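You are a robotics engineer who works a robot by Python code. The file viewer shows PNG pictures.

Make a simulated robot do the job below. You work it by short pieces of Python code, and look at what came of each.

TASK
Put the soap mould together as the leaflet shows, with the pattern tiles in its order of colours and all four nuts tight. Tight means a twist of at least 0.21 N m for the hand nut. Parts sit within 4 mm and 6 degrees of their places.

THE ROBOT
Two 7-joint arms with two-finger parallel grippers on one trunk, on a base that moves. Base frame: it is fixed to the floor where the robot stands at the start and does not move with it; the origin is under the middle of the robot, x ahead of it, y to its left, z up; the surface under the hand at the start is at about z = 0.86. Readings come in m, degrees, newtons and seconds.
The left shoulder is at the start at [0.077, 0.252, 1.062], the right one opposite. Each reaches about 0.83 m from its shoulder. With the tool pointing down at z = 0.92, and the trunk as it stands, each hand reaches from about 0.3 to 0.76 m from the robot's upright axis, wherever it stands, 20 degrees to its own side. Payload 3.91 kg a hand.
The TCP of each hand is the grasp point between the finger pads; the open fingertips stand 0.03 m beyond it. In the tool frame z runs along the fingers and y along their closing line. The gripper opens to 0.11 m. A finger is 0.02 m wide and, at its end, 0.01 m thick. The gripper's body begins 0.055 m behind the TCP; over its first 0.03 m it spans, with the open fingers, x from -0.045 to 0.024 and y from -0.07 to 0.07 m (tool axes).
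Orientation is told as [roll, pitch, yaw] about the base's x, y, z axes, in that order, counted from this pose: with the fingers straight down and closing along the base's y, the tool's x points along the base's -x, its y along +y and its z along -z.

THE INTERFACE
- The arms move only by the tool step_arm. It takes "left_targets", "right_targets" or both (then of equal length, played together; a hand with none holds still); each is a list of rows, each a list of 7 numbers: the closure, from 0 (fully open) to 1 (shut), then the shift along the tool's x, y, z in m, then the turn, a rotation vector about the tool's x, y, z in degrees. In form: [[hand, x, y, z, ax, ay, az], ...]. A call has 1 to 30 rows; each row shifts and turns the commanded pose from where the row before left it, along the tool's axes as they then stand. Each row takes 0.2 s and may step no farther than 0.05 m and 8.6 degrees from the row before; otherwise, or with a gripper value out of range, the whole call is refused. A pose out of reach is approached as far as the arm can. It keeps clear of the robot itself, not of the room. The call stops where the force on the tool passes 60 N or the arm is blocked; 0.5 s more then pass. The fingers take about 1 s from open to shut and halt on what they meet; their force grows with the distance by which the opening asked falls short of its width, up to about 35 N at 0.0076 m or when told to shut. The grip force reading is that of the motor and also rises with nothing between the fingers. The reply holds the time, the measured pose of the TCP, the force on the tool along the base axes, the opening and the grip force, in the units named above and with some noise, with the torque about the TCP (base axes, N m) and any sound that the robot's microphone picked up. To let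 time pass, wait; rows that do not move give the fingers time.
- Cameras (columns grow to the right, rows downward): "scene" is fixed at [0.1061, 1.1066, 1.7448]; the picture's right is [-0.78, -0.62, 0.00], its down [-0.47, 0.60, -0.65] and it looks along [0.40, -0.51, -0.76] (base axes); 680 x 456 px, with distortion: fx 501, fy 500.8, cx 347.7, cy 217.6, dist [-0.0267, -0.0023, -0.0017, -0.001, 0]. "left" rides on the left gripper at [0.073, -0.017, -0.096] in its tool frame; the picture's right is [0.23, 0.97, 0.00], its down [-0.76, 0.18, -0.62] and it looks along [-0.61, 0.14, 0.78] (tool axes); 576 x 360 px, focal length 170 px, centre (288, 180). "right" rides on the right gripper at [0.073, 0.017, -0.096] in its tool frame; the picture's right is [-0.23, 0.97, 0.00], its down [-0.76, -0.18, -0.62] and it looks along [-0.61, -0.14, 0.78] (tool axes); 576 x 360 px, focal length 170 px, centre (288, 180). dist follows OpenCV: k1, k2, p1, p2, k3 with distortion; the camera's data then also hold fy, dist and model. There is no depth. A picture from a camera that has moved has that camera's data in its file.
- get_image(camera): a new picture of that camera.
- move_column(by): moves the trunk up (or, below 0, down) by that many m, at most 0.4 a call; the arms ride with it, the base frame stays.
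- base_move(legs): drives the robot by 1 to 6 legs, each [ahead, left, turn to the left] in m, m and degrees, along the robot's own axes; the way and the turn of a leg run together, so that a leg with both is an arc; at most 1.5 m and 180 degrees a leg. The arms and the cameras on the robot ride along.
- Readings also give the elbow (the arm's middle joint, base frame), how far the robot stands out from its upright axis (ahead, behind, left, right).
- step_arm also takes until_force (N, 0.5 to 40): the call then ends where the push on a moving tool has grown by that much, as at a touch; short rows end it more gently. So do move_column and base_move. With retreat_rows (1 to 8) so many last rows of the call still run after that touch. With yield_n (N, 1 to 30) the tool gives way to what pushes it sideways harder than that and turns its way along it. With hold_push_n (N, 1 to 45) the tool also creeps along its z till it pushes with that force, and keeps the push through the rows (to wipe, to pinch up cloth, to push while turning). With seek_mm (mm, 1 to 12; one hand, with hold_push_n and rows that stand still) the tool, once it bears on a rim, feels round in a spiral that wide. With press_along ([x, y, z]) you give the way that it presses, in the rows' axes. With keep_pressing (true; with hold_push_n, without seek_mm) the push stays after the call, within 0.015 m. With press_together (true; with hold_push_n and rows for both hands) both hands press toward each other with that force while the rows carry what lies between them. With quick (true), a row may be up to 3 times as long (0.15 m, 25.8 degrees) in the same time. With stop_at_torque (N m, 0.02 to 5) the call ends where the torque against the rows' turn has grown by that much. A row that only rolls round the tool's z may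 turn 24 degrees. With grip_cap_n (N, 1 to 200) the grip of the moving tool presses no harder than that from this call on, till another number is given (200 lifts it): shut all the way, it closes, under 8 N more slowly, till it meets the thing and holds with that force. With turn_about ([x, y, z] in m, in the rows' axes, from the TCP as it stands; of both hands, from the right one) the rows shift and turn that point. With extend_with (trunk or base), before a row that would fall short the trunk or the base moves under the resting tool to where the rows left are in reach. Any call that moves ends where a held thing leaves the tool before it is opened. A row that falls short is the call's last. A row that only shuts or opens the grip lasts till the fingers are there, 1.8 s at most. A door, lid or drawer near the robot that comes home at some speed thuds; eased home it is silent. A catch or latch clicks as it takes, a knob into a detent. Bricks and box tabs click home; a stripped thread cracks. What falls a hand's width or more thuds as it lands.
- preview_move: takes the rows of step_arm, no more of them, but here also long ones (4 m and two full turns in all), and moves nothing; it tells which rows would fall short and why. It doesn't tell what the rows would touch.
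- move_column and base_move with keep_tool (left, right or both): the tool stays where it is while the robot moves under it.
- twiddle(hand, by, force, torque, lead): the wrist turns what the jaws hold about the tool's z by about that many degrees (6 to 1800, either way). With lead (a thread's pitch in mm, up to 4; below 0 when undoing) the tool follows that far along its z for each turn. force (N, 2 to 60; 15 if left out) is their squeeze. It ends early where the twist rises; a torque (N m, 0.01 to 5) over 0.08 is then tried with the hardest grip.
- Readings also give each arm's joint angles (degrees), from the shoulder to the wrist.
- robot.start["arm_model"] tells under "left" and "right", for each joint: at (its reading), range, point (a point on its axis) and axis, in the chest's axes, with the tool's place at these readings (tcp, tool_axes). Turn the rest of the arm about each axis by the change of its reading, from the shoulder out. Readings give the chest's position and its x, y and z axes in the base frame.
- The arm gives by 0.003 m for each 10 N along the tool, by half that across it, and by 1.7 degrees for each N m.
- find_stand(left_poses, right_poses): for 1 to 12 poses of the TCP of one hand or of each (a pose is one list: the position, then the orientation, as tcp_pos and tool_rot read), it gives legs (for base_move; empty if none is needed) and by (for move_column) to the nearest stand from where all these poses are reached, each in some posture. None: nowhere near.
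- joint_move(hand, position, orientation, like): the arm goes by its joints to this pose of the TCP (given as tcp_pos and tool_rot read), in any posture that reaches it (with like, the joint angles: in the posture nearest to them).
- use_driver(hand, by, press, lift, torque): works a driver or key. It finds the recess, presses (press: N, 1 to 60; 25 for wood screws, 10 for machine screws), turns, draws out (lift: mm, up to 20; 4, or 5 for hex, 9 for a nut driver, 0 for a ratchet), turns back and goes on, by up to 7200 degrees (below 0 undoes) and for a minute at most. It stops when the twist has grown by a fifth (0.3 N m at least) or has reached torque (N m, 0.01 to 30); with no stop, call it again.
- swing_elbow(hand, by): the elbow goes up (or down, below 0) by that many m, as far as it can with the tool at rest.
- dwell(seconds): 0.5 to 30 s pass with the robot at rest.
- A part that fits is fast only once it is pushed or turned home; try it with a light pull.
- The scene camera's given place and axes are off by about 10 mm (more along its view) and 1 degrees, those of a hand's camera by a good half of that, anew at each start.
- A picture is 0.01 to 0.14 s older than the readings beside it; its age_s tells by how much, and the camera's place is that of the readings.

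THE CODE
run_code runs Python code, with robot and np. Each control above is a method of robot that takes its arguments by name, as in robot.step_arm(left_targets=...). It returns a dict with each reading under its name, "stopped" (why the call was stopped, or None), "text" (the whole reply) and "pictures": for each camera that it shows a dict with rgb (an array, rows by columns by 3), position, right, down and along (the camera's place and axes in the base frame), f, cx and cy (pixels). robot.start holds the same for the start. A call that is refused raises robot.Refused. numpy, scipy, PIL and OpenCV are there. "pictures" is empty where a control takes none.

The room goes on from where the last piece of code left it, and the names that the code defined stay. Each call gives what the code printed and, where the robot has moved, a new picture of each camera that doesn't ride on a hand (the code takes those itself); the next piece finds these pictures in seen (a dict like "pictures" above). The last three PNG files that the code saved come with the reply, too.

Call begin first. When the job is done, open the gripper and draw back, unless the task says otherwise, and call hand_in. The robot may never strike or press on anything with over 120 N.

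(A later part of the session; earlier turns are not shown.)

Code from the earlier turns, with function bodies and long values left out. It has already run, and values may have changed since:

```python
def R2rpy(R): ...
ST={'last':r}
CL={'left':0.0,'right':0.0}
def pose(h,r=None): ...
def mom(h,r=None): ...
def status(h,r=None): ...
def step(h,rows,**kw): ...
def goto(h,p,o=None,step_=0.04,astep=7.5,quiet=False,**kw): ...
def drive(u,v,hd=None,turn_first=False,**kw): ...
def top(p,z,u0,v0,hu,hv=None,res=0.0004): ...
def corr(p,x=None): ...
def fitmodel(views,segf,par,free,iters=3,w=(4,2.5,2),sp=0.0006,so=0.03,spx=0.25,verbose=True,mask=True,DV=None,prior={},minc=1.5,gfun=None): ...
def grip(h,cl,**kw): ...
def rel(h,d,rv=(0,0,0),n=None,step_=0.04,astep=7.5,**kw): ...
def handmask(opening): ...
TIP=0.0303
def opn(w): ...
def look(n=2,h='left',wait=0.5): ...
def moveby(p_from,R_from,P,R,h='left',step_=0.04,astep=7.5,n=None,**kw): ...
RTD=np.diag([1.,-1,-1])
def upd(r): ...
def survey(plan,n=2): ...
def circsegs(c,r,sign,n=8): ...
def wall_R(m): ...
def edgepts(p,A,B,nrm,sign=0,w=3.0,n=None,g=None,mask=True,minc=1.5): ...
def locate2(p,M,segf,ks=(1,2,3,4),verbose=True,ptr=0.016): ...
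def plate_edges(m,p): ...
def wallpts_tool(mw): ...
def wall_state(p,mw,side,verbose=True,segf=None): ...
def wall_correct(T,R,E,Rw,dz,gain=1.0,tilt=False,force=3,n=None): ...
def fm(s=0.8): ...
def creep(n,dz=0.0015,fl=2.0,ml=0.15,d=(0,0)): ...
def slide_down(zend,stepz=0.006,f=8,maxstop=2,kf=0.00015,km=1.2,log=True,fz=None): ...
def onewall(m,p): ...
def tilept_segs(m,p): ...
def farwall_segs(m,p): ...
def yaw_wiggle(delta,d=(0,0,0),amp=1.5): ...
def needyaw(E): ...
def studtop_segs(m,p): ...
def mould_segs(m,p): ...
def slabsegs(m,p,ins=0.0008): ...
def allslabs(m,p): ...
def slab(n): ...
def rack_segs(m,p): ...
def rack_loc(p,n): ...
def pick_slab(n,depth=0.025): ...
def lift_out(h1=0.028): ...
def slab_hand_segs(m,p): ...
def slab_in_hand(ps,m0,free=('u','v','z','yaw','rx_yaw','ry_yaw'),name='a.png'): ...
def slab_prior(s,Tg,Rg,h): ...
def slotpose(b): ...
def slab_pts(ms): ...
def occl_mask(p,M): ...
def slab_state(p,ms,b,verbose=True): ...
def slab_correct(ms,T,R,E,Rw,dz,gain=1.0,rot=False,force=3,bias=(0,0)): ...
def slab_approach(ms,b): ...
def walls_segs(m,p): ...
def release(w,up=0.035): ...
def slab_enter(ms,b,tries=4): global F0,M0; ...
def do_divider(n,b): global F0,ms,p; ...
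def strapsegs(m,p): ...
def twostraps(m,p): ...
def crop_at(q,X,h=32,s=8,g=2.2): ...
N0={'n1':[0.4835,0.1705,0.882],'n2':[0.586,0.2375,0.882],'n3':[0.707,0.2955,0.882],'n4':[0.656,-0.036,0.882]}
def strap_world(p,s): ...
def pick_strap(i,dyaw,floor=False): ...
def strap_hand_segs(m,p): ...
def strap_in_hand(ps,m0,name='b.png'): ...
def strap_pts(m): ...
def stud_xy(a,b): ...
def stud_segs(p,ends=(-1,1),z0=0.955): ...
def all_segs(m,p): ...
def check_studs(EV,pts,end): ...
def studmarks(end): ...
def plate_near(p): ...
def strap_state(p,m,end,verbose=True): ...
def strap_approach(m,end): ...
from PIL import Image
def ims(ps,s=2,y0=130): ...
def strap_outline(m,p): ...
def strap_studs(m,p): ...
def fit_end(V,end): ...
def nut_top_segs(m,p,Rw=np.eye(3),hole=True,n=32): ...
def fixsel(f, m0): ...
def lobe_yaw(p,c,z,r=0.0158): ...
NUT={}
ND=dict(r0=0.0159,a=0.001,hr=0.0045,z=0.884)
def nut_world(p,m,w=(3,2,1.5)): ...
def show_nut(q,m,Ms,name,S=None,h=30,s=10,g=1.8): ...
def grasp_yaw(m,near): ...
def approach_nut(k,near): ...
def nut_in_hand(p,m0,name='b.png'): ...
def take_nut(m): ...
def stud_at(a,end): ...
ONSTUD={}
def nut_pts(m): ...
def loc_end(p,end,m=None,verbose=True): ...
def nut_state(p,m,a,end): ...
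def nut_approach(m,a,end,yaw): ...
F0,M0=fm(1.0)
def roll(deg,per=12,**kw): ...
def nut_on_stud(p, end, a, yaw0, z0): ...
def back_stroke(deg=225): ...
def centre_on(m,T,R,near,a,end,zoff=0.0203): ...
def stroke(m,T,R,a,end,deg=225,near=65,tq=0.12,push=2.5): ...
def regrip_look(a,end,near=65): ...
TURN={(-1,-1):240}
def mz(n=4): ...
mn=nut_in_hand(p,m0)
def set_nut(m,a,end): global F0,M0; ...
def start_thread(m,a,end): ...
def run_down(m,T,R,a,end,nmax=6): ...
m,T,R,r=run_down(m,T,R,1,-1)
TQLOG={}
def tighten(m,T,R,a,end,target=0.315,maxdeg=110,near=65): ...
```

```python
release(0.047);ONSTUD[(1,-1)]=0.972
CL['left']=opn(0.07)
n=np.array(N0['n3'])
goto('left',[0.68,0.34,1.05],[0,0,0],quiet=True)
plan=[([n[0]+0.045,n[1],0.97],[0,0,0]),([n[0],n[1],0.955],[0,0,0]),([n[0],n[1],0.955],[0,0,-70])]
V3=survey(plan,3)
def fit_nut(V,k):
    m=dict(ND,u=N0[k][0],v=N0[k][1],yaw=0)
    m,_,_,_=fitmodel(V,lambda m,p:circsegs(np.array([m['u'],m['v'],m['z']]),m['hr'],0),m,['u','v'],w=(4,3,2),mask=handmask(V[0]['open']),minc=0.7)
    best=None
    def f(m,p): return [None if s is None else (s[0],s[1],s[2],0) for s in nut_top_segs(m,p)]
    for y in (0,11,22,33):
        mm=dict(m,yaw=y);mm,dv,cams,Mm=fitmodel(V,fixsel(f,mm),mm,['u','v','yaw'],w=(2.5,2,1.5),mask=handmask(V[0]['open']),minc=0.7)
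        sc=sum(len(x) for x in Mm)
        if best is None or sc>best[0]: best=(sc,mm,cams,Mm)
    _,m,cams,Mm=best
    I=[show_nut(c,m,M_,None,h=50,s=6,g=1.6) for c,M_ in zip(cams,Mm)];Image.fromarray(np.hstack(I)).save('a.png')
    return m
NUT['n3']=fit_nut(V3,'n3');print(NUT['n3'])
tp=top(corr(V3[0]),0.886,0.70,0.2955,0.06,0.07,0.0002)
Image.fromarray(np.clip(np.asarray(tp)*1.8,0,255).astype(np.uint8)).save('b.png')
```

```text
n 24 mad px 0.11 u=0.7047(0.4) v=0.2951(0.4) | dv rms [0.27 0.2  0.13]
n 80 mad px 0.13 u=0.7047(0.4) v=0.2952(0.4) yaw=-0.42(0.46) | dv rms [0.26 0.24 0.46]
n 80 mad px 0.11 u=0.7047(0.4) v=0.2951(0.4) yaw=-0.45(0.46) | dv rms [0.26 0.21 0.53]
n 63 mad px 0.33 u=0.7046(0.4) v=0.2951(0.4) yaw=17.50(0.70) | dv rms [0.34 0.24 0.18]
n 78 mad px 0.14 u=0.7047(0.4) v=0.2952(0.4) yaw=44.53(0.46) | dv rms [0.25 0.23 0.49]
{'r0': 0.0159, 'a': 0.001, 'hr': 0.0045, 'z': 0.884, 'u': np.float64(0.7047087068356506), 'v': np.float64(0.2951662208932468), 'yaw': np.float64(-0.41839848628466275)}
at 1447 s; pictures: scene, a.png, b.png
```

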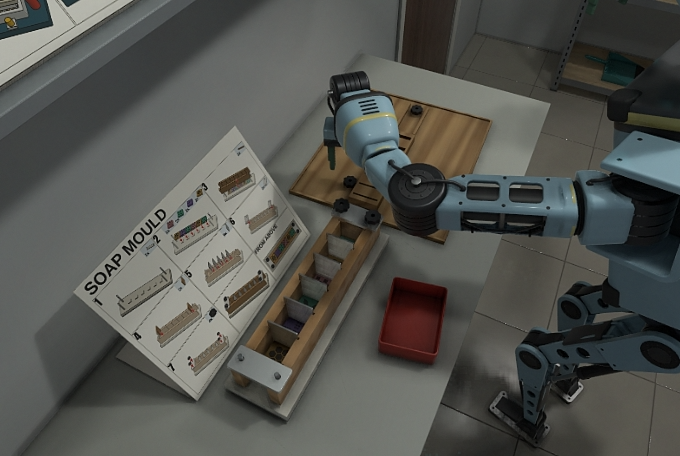

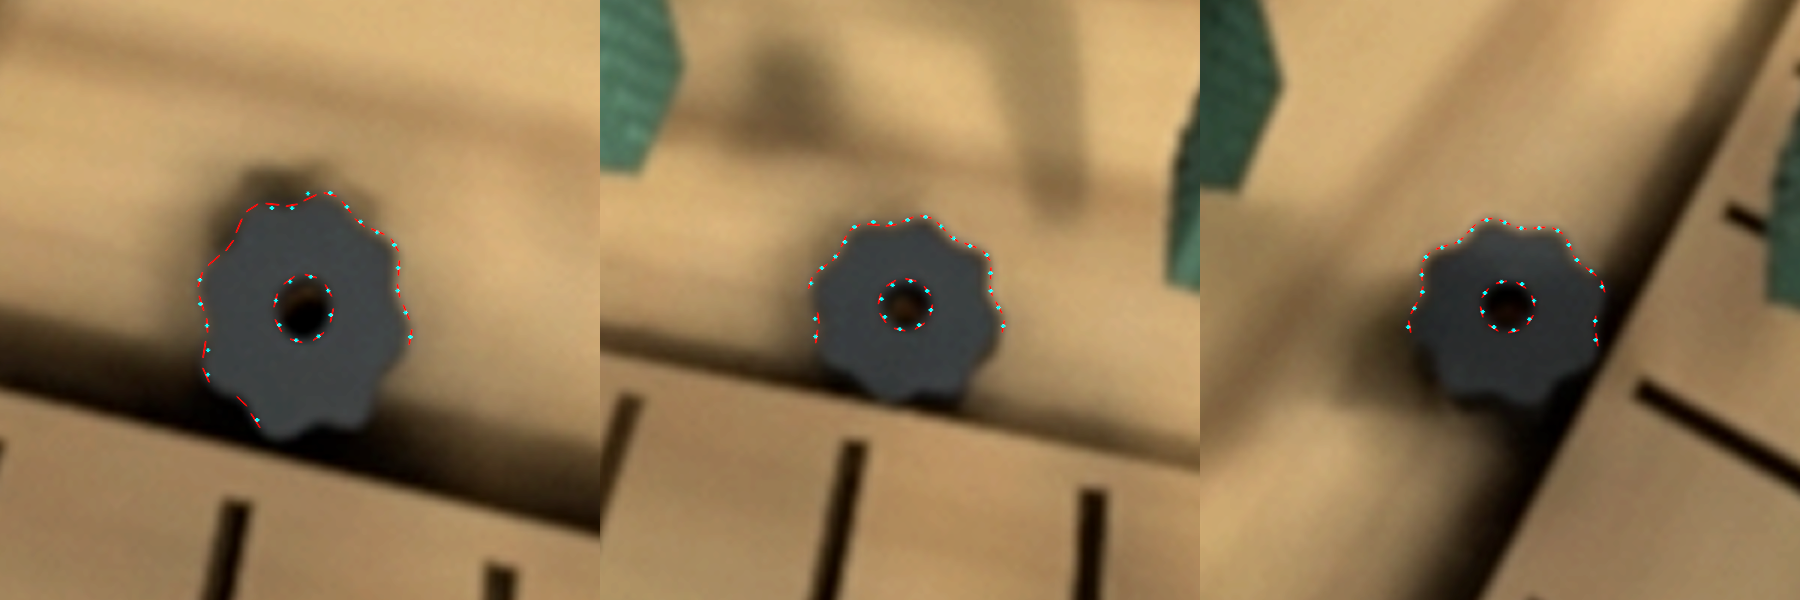

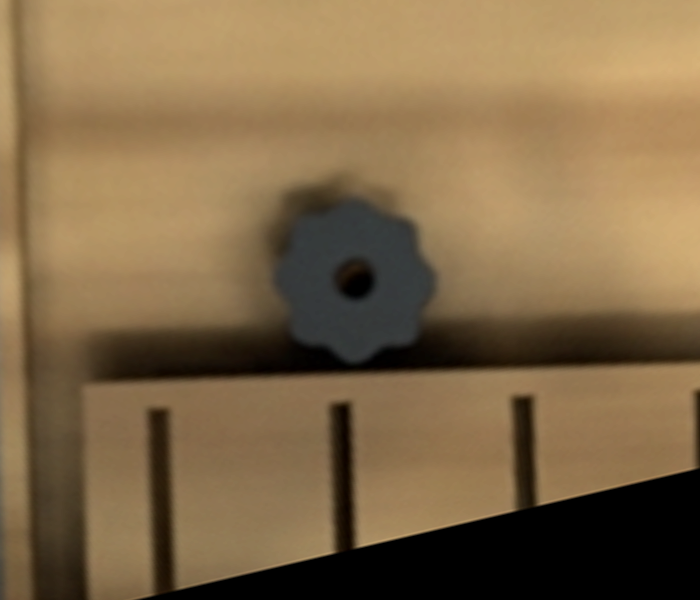

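```python
def approach_nut(k,near,fixed=False,w=0.048):
    s=NUT[k];gy=(lambda m:near) if fixed else (lambda m:grasp_yaw(m,near))
    o=[0,0,gy(s)];CL['left']=opn(w);zg=s['z']-0.011+TIP
    goto('left',[s['u'],s['v'],max(0.97,min(1.03,pose('left')[0][2]))],o,quiet=True)
    goto('left',[s['u'],s['v'],zg+0.028],o,step_=0.025,quiet=True)
    p=look();m,T,R,Ms,q=nut_world(p,s);print('seen off',np.round([(m['u']-s['u'])*1e3,(m['v']-s['v'])*1e3,m['yaw']-s['yaw']],2),len(Ms))
    I=[show_nut(q,m,Ms,'a.png',h=50,s=7)]
    assert len(Ms)>12 and abs(m['u']-s['u'])<0.003 and abs(m['v']-s['v'])<0.003
    for z in (zg+0.017,zg+0.003,zg):
        r=moveby(T,R,[m['u'],m['v'],z],[0,0,gy(m)] if z>zg+0.01 else R,step_=0.004,until_force=4)
        if r['stopped']: status('left');raise Exception('touch')
        p=look();m,T,R,Ms,q=nut_world(p,m);print(np.round((T-[m['u'],m['v'],zg])*1e3,2),np.round(R2rpy(R),2),round(gy(m),2),len(Ms))
    I.append(show_nut(q,m,Ms,None,h=50,s=7));Image.fromarray(np.hstack(I)).save('a.png')
    return m,T,R,zg
m,T,R,zg=approach_nut('n3',0.5,fixed=True)
```

```text
seen off [ 0.11 -0.12 -0.73] 26
[ 0.54  0.44 16.5 ] [0.11 0.05 0.7 ] 0.5 27
[ 1.32 -0.08  2.08] [0.14 0.01 0.67] 0.5 26
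[-0.05  0.61  0.25] [ 0.18 -0.01  0.69] 0.5 25
at 1455 s; pictures: scene, a.png
```

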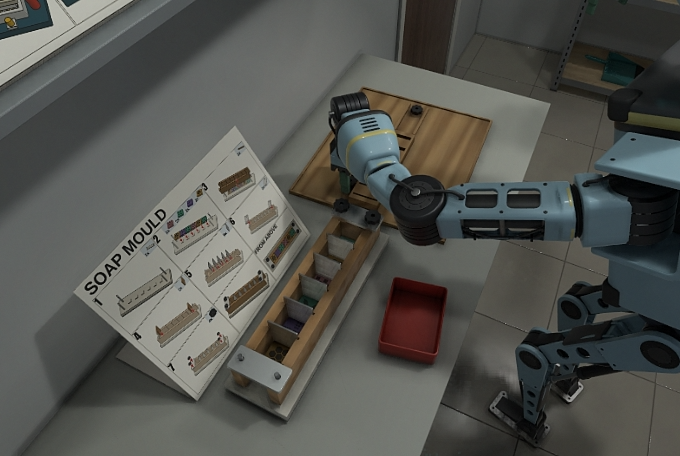

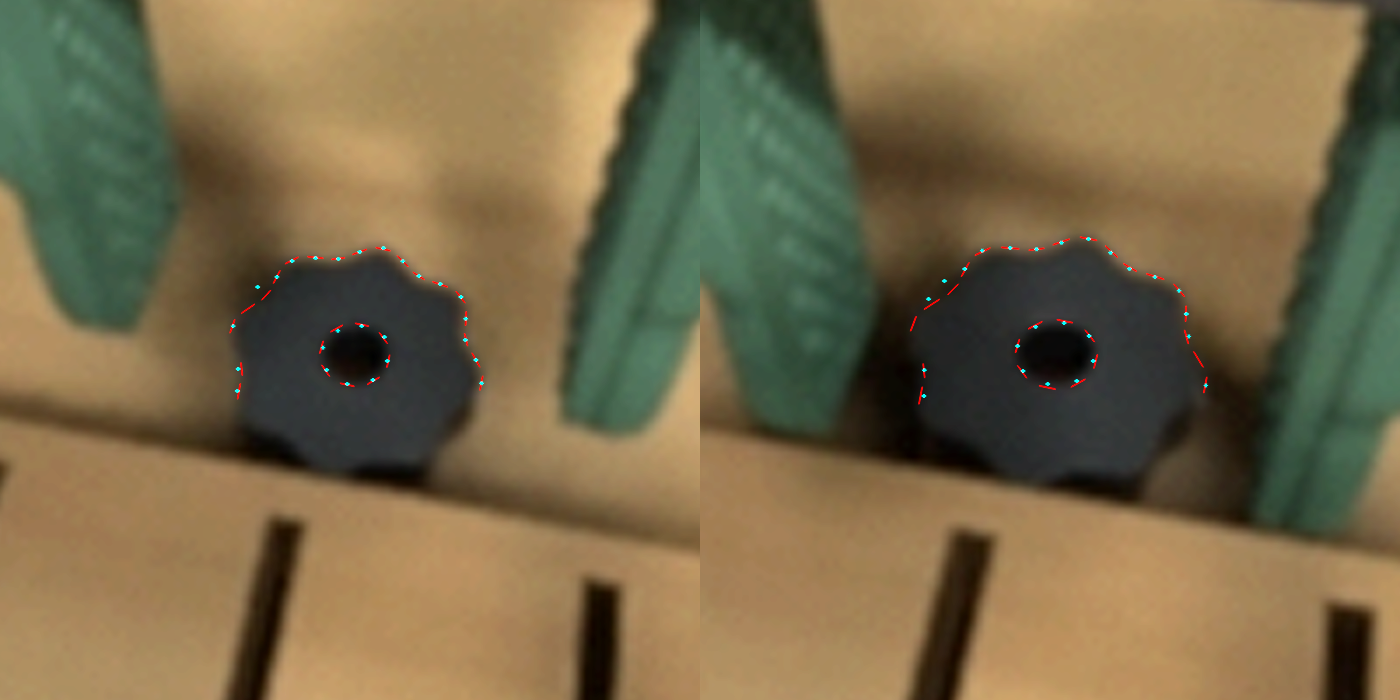

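```python
m0=take_nut(m);m0['yaw']=float(m['yaw']-R2rpy(R)[2])
p=look(3);mn=nut_in_hand(p,m0);status('left')
```

```text
left p [0.7038 0.2942 0.9039] rpy [0.2 0.  0.7] F [0.6 0.6 0.8] M [ 0.   -0.03 -0.04] open 0.032 gf 35.1 | stop: None t 1456.0
z0 -0.01949745970029504
n 25 mad px 0.13 u=-0.0005(0.3) v=0.0003(0.1) z=-0.0202(0.4) yaw=-0.75(0.74) | dv rms [0. 0. 0.]
left p [0.7047 0.2953 1.0413] rpy [0.2 0.  0.7] F [0.  0.2 0.4] M [-0.01 -0.02 -0.02] open 0.032 gf 34.8 | stop: None t 1460.0
at 1460 s; pictures: scene, b.png
```

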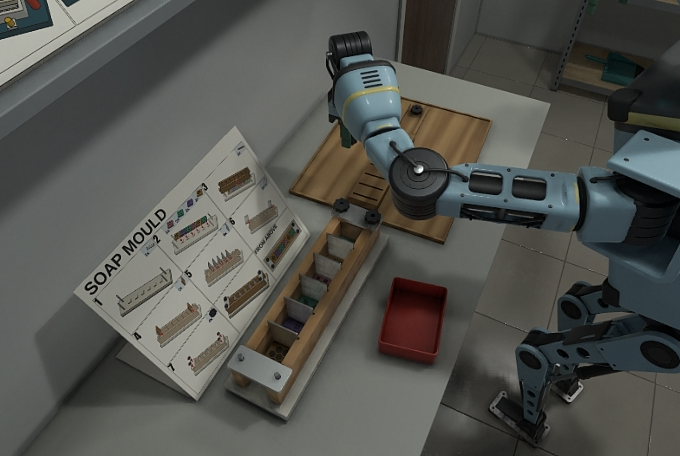

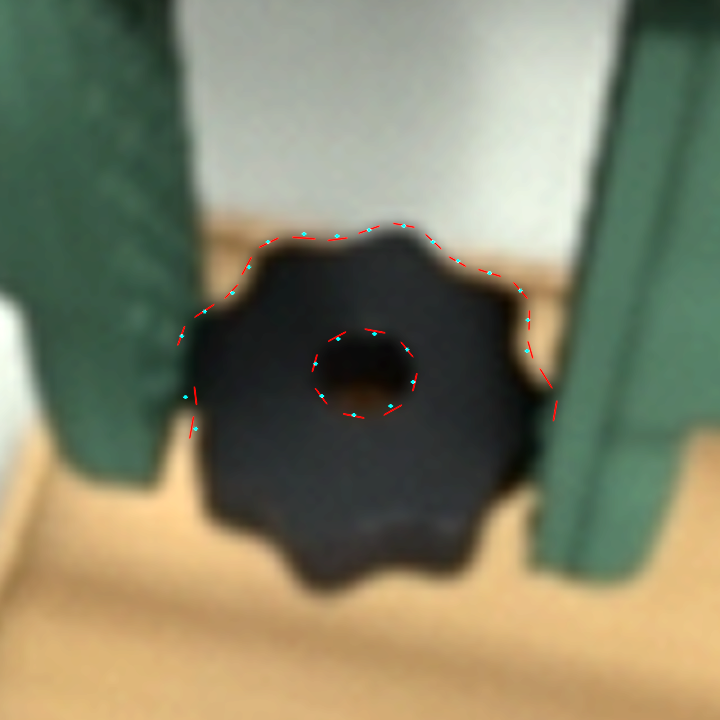

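```python
def regrip_look(a,end,near=65,lobe=22.5):
    y1=R2rpy(pose('left')[1])[2];z=pose('left')[0][2]-0.0203
    grip('left',opn(0.045))
    y=y1+lobe-22.5;y=y+45*np.round((near-y)/45)
    if abs(y-y1)>1: roll(-(y-y1),per=22.5)
    p=look();m,T,R,q,Ms=nut_on_stud(p,end,a,y1+lobe,z)
    print({k:round(float(m[k]),4) for k in('u','v','z')},'T-nut mm',np.round((T-[m['u'],m['v'],m['z']])*1e3,2),np.round(R2rpy(R),2),round(grasp_yaw(m,near),1),len(Ms))
    show_nut(q,m,Ms,'a.png',h=45,s=9)
    return m,T,R
goto('left',[0.61,0.44,1.07],[0,0,30])
drive(0.021,0.38)
goto('left',[0.64,0.78,1.06],[0,0,60])
p,T,R,q,Ms,E=nut_approach(mn,1,1,70)
print(ST['last']['left_joint angles'])
```

```text
left p [0.6101 0.4389 1.069 ] rpy [-0.1  0.1 30.1] F [-0.7  0.6 -0.4] M [-0.03 -0.   -0.02] open 0.032 gf 34.9 | stop: None t 1461.4
base [  0.023   0.379 -21.1  ] None dt 2.4 [0.522, 0.28, 0.625, 0.624]
left p [0.6398 0.7801 1.0621] rpy [ 0.1 -0.1 60. ] F [ 0.3  0.1 -0.9] M [ 0.   -0.03 -0.02] open 0.032 gf 34.5 | stop: None t 1465.4
  loc e 16 p [] shift [-0.7 -0.4 -0.1] [-0.01  0.01  0.01] need mm [  0.27  -0.36 -12.16] rpy [-0.12 -0.17 70.06] j7 85.1
  loc e 16 p [] shift [-0.4 -0.6 -0.5] [-0.02  0.    0.  ] need mm [-0.43  0.79 -7.67] rpy [-0.15 -0.13 70.08] j7 85.2
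  loc e 15 p [] shift [ 0.9 -0.5 -0.2] [-0.01 -0.02 -0.  ] need mm [-0.27  0.15 -4.46] rpy [-0.13 -0.12 70.08] j7 85.1
  loc e 14 p [] shift [ 0.8 -0.4 -0.8] [-0.02 -0.02 -0.01] need mm [-0.59  0.46 -2.3 ] rpy [-0.16 -0.1  70.09] j7 85.1
[90.5, 79.2, -62.6, 74.5, 84.3, -95.4, 85.1]
at 1471 s; pictures: scene, a.png
```

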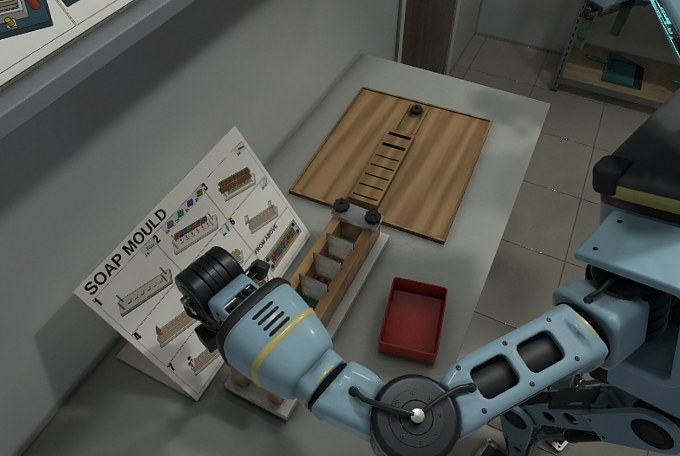

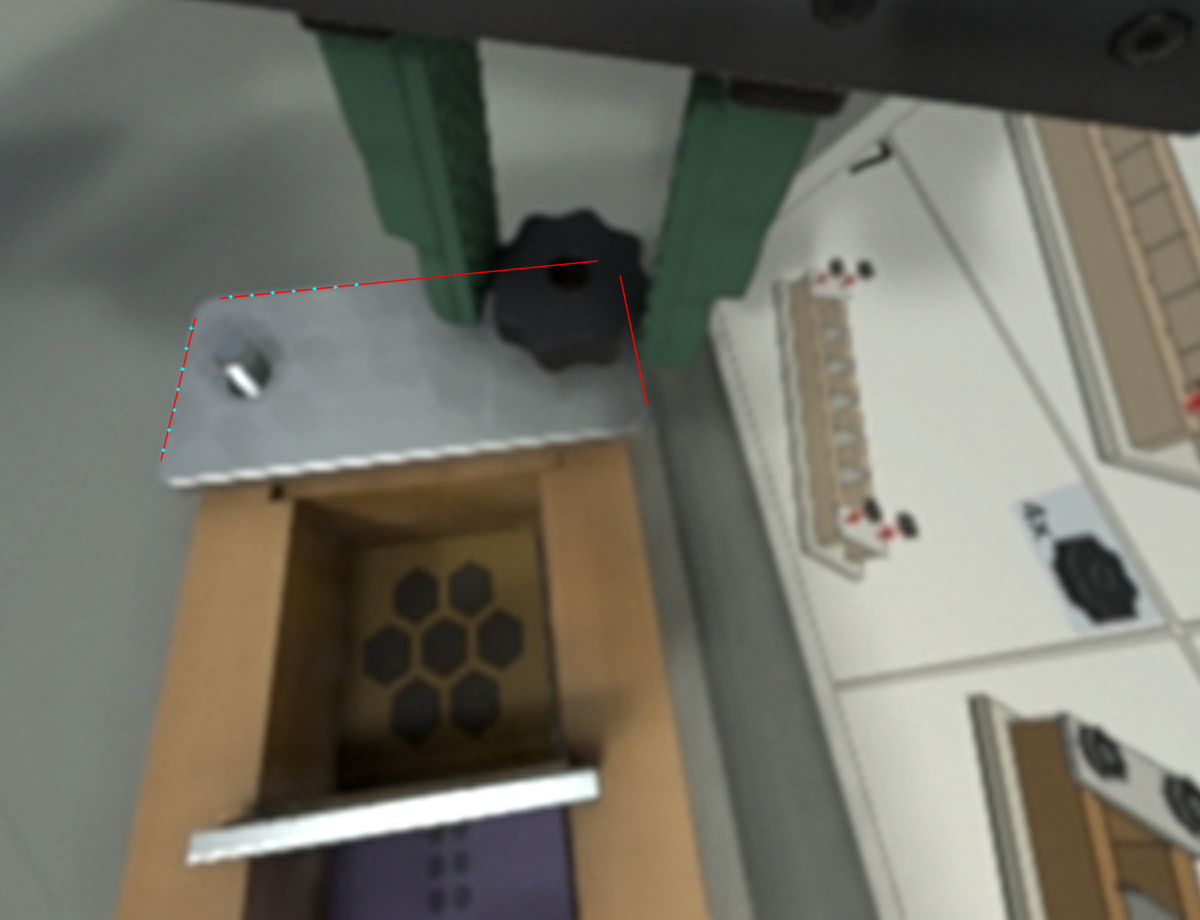

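```python
rel('left',[E[0]*0.6,E[1]*0.6,0],n=1)
T,R,q,Ms,E=set_nut(mn,1,1)
assert E[2]>0.0065
r=start_thread(mn,1,1)
if not r['stopped']: m,T,R=regrip_look(1,1,near=70,lobe=mn['yaw'])
print(ST['last']['left_joint angles'])
```

```text
dF [-1.9  0.2  0.6] z 0.9994 False
dF [ 0.5 -0.5  1. ] z 0.9961 True
  loc e 14 p [] shift [-0.2 -0.6 -0.2] [-0.02  0.    0.  ] need mm [-0.29 -0.23  8.05] rpy [-0.15 -0.11 70.09] j7 85.1
left p [0.6607 0.8152 0.996 ] rpy [-0.1 -0.2 70.1] F [3.1 1.3 2.9] M [ 0.04  0.01 -0.03] open 0.032 gf 34.8 | stop: None t 1479.5
left p [0.66   0.8167 0.9958] rpy [-0.  -0.2 -5.1] F [0.2 1.2 3. ] M [-0.   -0.02  0.03] open 0.032 gf 35.0 | stop: None t 1481.5
left p [0.6611 0.8174 0.9963] rpy [  0.1   0.1 -80.1] F [0.3 1.9 2.2] M [-0.04  0.01  0.01] open 0.032 gf 35.1 | stop: None t 1483.3
left p [0.6605 0.8176 0.9964] rpy [  -0.1    0.3 -155.1] F [2.1 3.6 3. ] M [-0.02  0.01  0.04] open 0.032 gf 35.0 | stop: None t 1485.2
{'u': 0.6604, 'v': 0.8165, 'z': 0.9756} T-nut mm [-0.71 -0.62 19.34] [-0.12 -0.17 91.93] 90.7 25
[79.1, 77.8, -50.0, 74.4, 81.3, -96.3, 106.7]
at 1489 s; pictures: scene, a.png
```

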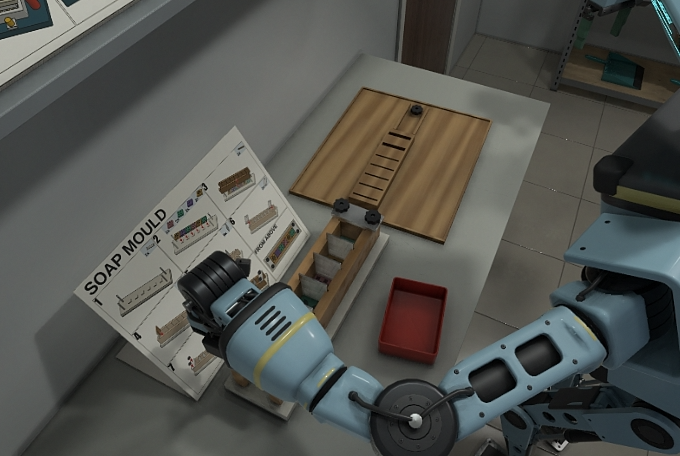

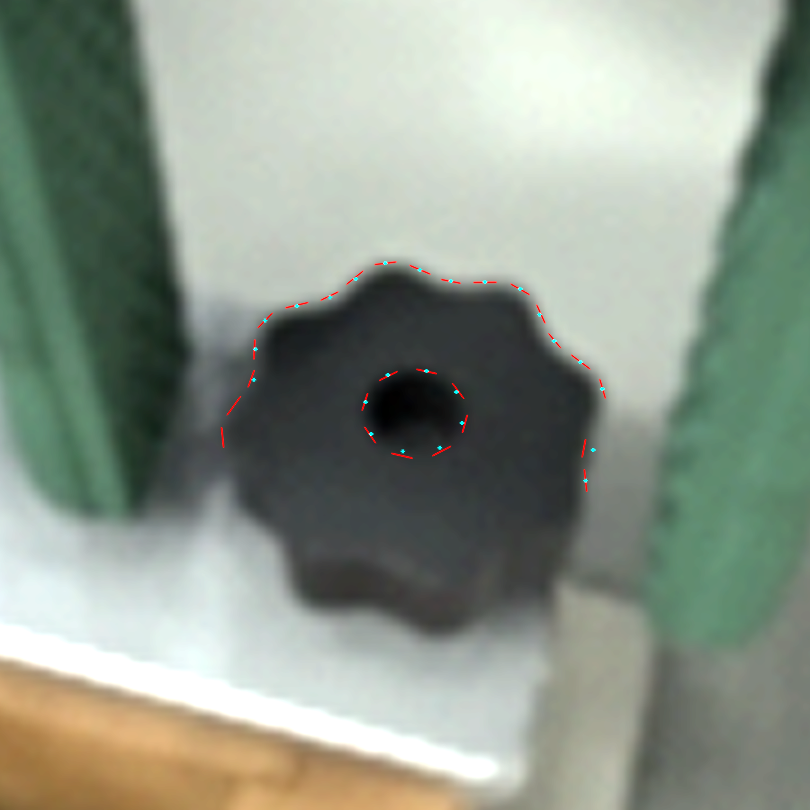

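```python
def run_down(m,T,R,a,end,near,nmax=6):
    for i in range(nmax):
        r,d,y1=stroke(m,T,R,a,end,near=near);TURN[(a,end)]+=d
        m,T,R=regrip_look(a,end,near=near)
        if r['stopped']: break
    print(TURN,ST['last']['left_joint angles'])
    return m,T,R,r
m,T,R,r=run_down(m,T,R,1,1,near=88)
```

```text
grip 0.0315 F [ 0.2 -0.2 -1.1] M [-0.01 -0.01  0.01] z 0.9957
left p [0.6613 0.8154 0.9954] rpy [   0.1    0.6 -133.5] F [4.8 3.6 3. ] M [ 0.11 -0.18  0.06] open 0.0315 gf 35.0 | stop: None t 1495.4
{'u': 0.6608, 'v': 0.8159, 'z': 0.9747} T-nut mm [-0.28 -0.6  19.85] [-0.12 -0.35 91.62] 89.5 24
  grip 0.0317 F [ 0.9  0.1 -1.2] M [-0.06  0.05  0.  ] z 0.9952
left p [0.661  0.8163 0.9947] rpy [   0.     0.1 -135.7] F [1.7 3.4 2.9] M [0.01 0.04 0.02] open 0.0317 gf 35.0 | stop: None t 1505.4
{'u': 0.661, 'v': 0.8165, 'z': 0.9744} T-nut mm [-0.48 -0.03 19.48] [ 0.03 -0.02 89.71] 89.2 26
  grip 0.0315 F [ 3.6  1.  -0.8] M [ 0.    0.01 -0.05] z 0.9948
left p [0.6624 0.817  0.9941] rpy [   0.1    0.4 -135.6] F [3.7 4.2 2.9] M [ 0.08 -0.21  0.02] open 0.0315 gf 35.0 | stop: None t 1515.5
{'u': 0.6606, 'v': 0.8163, 'z': 0.9736} T-nut mm [-1.14 -0.99 19.65] [-0.07  0.11 89.86] 88.5 26
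  grip 0.0314 F [ 0.8 -0.3  0.2] M [ 0.02 -0.05 -0.01] z 0.9945
left p [0.6614 0.8175 0.9944] rpy [  0.   -0.1 -86.4] F [0.2 0.5 0.7] M [-0.1   0.05 -0.11] open 0.0314 gf 34.8 | stop: stopped in row 16 (left hand): the torque grew by the amount asked; the commanded pose is now the measured one t 1524.8
{'u': 0.6607, 'v': 0.816, 'z': 0.9732} T-nut mm [-0.02  1.38 19.76] [ 0.34  0.04 94.06] 92.4 21
{(-1, -1): np.float64(1078.8000000000002), (1, -1): np.float64(1078.7), (1, 1): np.float64(1077.1999999999998)} [60.0, 68.9, -16.6, 73.5, 66.7, -107.4, 105.1]
at 1528 s; pictures: scene, a.png
```

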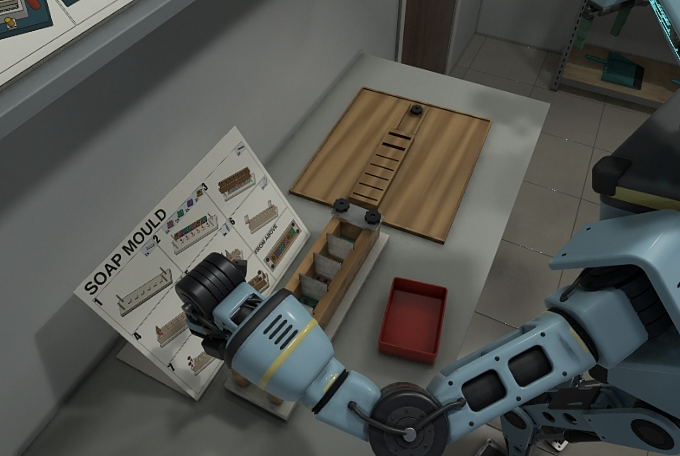

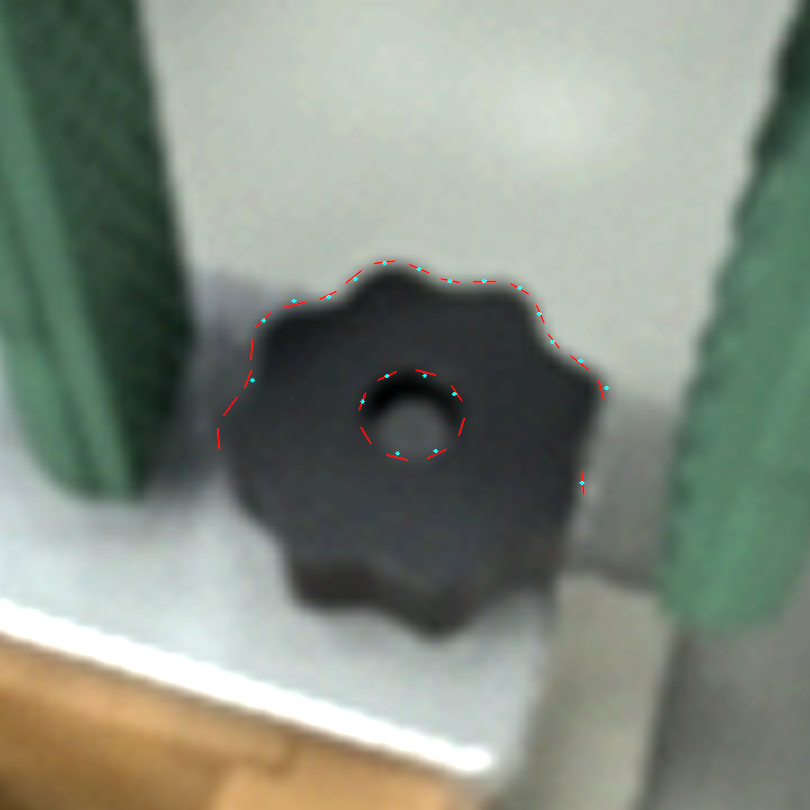

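```python
L=tighten(m,T,R,1,1,near=88)
print(ST['last']['left_elbow'])
```

```text
zero 0.010 grip 0.0315 F [ 0.5 -0.5 -0.3]
n 18 mad px 0.10 u=-0.0008(0.4) v=0.0001(0.1) z=-0.0197(0.5) yaw=22.57(0.80) | dv rms [0. 0. 0.]
Mz [0.15, 0.15, 0.18, 0.12, 0.12, 0.17, 0.21, 0.21, 0.24, 0.2, 0.27, 0.3, 0.24, 0.31, 0.33, 0.33, 0.26, 0.36] deg 72 None
left p [0.6584 0.8158 0.9924] rpy [ 0.1  0.  20.6] F [-2.8  1.8  0.9] M [-0.03 -0.01  0.36] open 0.0312 gf 34.9 | stop: None t 1543.6
n 23 mad px 0.16 u=-0.0003(0.3) v=0.0002(0.1) z=-0.0197(0.4) yaw=27.73(0.76) | dv rms [0. 0. 0.]
slip deg 5.2
[0.1678, 0.9122, 1.1162]
at 1544 s; pictures: scene, b.png
```

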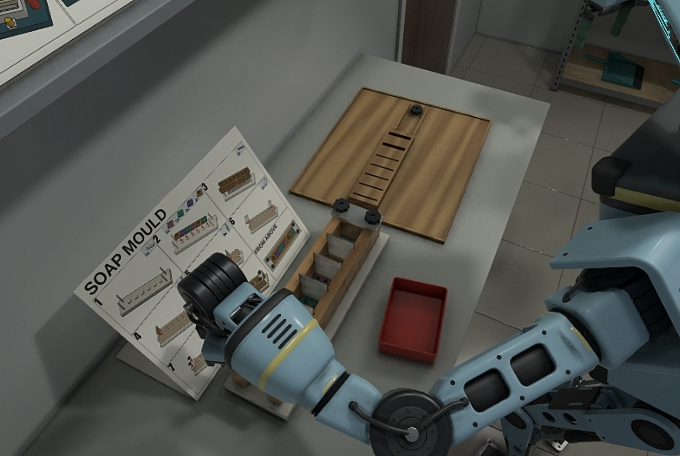

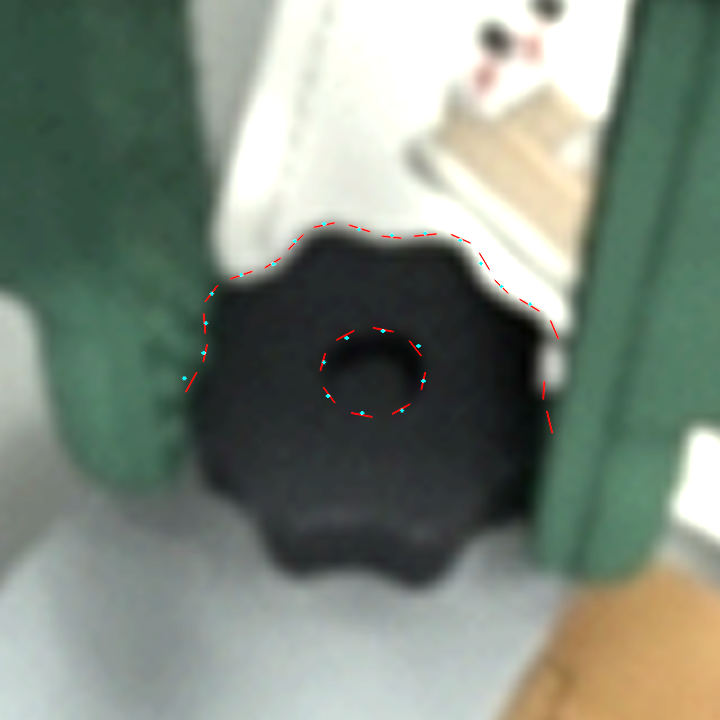

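```python
release(0.047);ONSTUD[(1,1)]=0.972
r=upd(robot.swing_elbow(hand='left',by=0.07));print(r['left_joint angles'],r['left_elbow'],r['stopped'])
CL['left']=opn(0.07)
goto('left',[0.60,0.55,1.07],[0,0,0])
drive(0.021,0.02)
n=np.array(N0['n4'])
goto('left',[0.64,0.03,1.03],[0,0,0]);print(ST['last']['left_joint angles'])
plan=[([n[0]+0.04,n[1],0.97],[0,0,0]),([n[0],n[1],0.955],[0,0,0]),([n[0],n[1],0.955],[0,0,-70])]
V4=survey(plan,3)
NUT['n4']=fit_nut(V4,'n4');print(NUT['n4'])
tp=top(corr(V4[0]),0.876,0.656,-0.036,0.06,0.07,0.0002)
Image.fromarray(np.clip(np.asarray(tp)*1.8,0,255).astype(np.uint8)).save('b.png')
```

```text
[118.3, 79.2, -90.9, 73.3, 89.4, -96.8, 35.4] [0.1652, 0.9241, 1.203] None
left p [0.5976 0.5491 1.0706] rpy [ 0.1 -0.2 -0.4] F [0.3 0.1 0.1] M [ 0.    0.01 -0.01] open 0.0697 gf 0.1 | stop: None t 1551.3
base [  0.017   0.017 -21.   ] None dt 3.7 [0.527, 0.28, 0.605, 0.624]
left p [0.6397 0.028  1.0287] rpy [ 0.1 -0.1 -0.1] F [0.9 0.1 0.5] M [0.01 0.03 0.  ] open 0.0697 gf 0.2 | stop: None t 1556.5
[114.6, 36.8, -88.8, 81.5, 91.6, -93.3, 65.4]
n 24 mad px 0.12 u=0.6571(0.4) v=-0.0366(0.4) | dv rms [0.27 0.3  0.2 ]
n 78 mad px 0.15 u=0.6572(0.4) v=-0.0366(0.4) yaw=-19.57(0.47) | dv rms [0.28 0.33 0.2 ]
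n 73 mad px 0.14 u=0.6571(0.4) v=-0.0365(0.4) yaw=24.96(0.48) | dv rms [0.26 0.34 0.17]
n 75 mad px 0.13 u=0.6571(0.4) v=-0.0366(0.4) yaw=25.01(0.49) | dv rms [0.25 0.31 0.23]
n 75 mad px 0.11 u=0.6571(0.4) v=-0.0366(0.4) yaw=24.90(0.46) | dv rms [0.27 0.32 0.24]
{'r0': 0.0159, 'a': 0.001, 'hr': 0.0045, 'z': 0.884, 'u': np.float64(0.6571764504367844), 'v': np.float64(-0.03656445737205854), 'yaw': np.float64(-19.56936795990188)}
at 1562 s; pictures: scene, a.png, b.png
```

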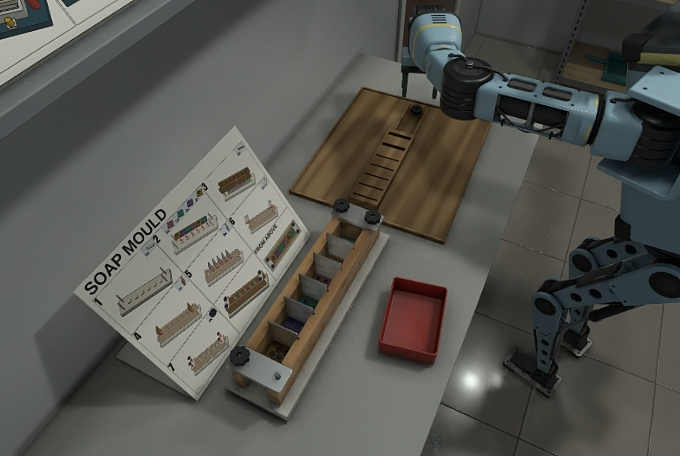

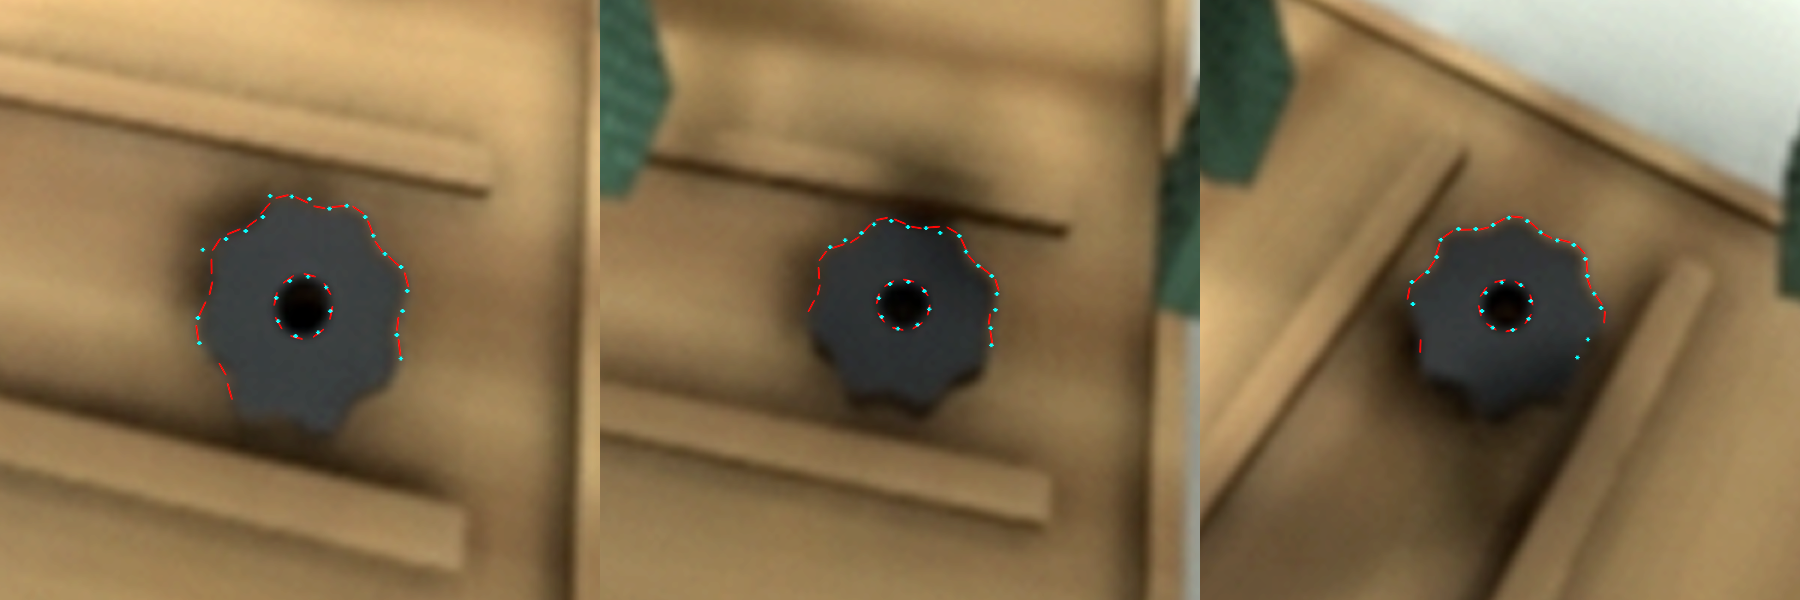

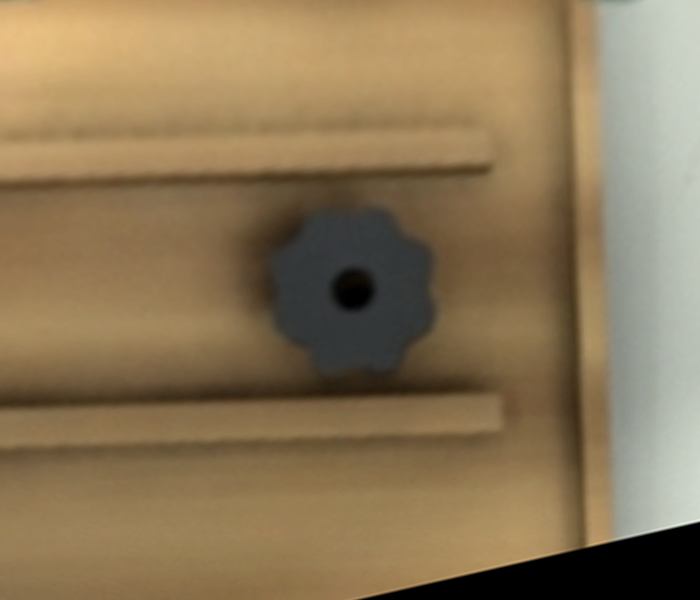

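```python
NUT['n4']['yaw']=-20.0
m,T,R,zg=approach_nut('n4',2,w=0.046)
assert np.linalg.norm((T-[m['u'],m['v'],zg])[:2])<0.0015
m0=take_nut(m)
p=look(3);mn=nut_in_hand(p,m0);status('left')
```

```text
seen off [ 0.01  0.81 -0.4 ] 22
[ 0.02 -0.38 17.16] [0.29 0.08 2.2 ] 2.81 22
[-0.   -0.24  4.12] [0.28 0.07 2.19] 2.13 24
[ 0.03 -0.16 -0.67] [0.28 0.05 2.27] 2.86 20
left p [ 0.6576 -0.037   0.9028] rpy [0.3 0.1 2.3] F [0.6 0.5 0.4] M [ 0.    0.   -0.01] open 0.0316 gf 35.2 | stop: None t 1570.8
z0 -0.01862453832427935
n 22 mad px 0.14 u=-0.0003(0.3) v=0.0002(0.1) z=-0.0191(0.5) yaw=22.97(0.76) | dv rms [0. 0. 0.]
left p [ 0.6572 -0.0357  1.0401] rpy [0.3 0.1 2.3] F [-0.5 -0.6  0. ] M [0.01 0.03 0.01] open 0.0316 gf 34.8 | stop: None t 1574.7
at 1575 s; pictures: scene, a.png, b.png
```

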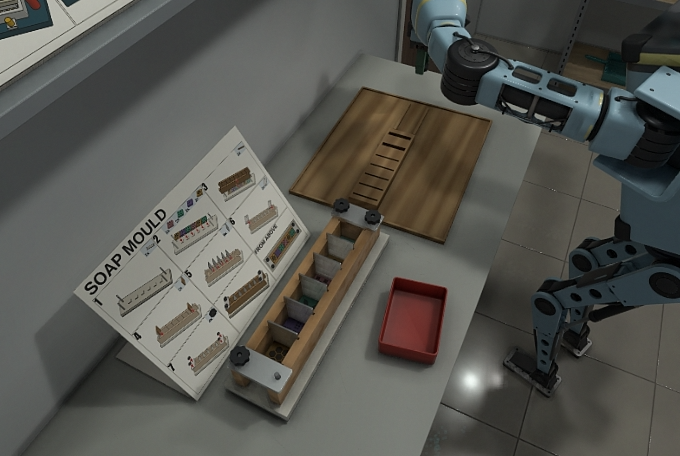

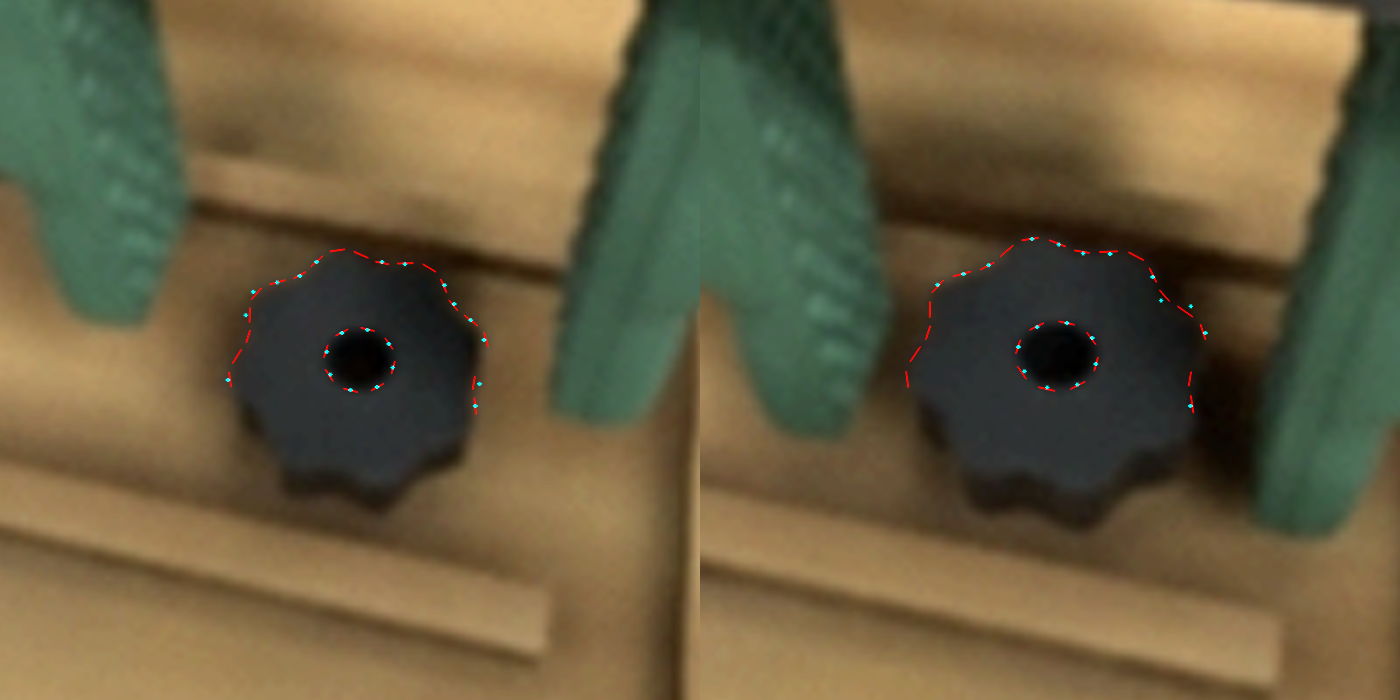

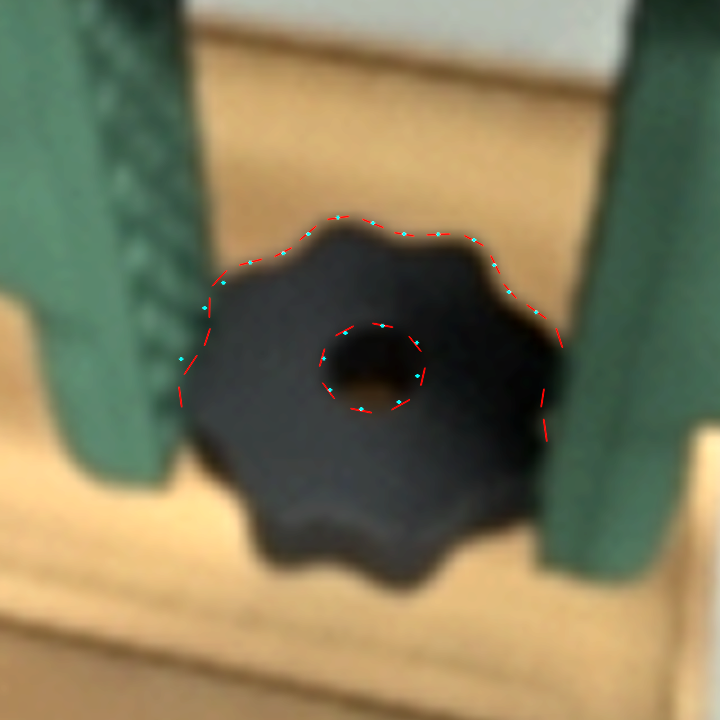

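```python
goto('left',[0.60,0.20,1.07],[0,0,20],quiet=True)
drive(0.021,0.37)
goto('left',[0.59,0.78,1.06],[0,0,60])
p,T,R,q,Ms,E=nut_approach(mn,-1,1,80)
print(ST['last']['left_joint angles'],ST['last']['stands out'])
```

```text
base [  0.021   0.374 -20.8  ] None dt 3.8 [0.53, 0.28, 0.61, 0.624]
left p [0.5881 0.7812 1.0603] rpy [ 0.1 -0.1 60. ] F [-0.5  0.2 -0.4] M [-0.   -0.02 -0.01] open 0.0315 gf 35.1 | stop: None t 1582.0
  loc e 2 p [] shift [ 0.7 -0.  -0.1] [-0.   -0.01 -0.  ] need mm [ -0.13  -1.7  -13.9 ] rpy [-0.11  0.28 80.17] j7 100.7
  loc e 1 p [] shift [ 0.6 -0.  -0.1] [-0.   -0.01 -0.  ] need mm [ 0.05  1.09 -7.62] rpy [-0.1   0.34 80.26] j7 101.1
  loc e 1 p [] shift [ 2.  -0.  -0.1] [-0.   -0.02 -0.01] need mm [-2.6   0.26 -4.49] rpy [-0.09  0.31 80.24] j7 100.8
  loc e 2 p [] shift [0.4 0.1 0. ] [ 0.   -0.01 -0.  ] need mm [ 1.6  -0.58 -1.81] rpy [-0.09  0.39 80.28] j7 100.9
[106.3, 93.1, -83.7, 92.9, 90.7, -91.0, 100.9] [0.485, 0.28, 0.671, 0.625]
at 1588 s; pictures: scene, a.png
```

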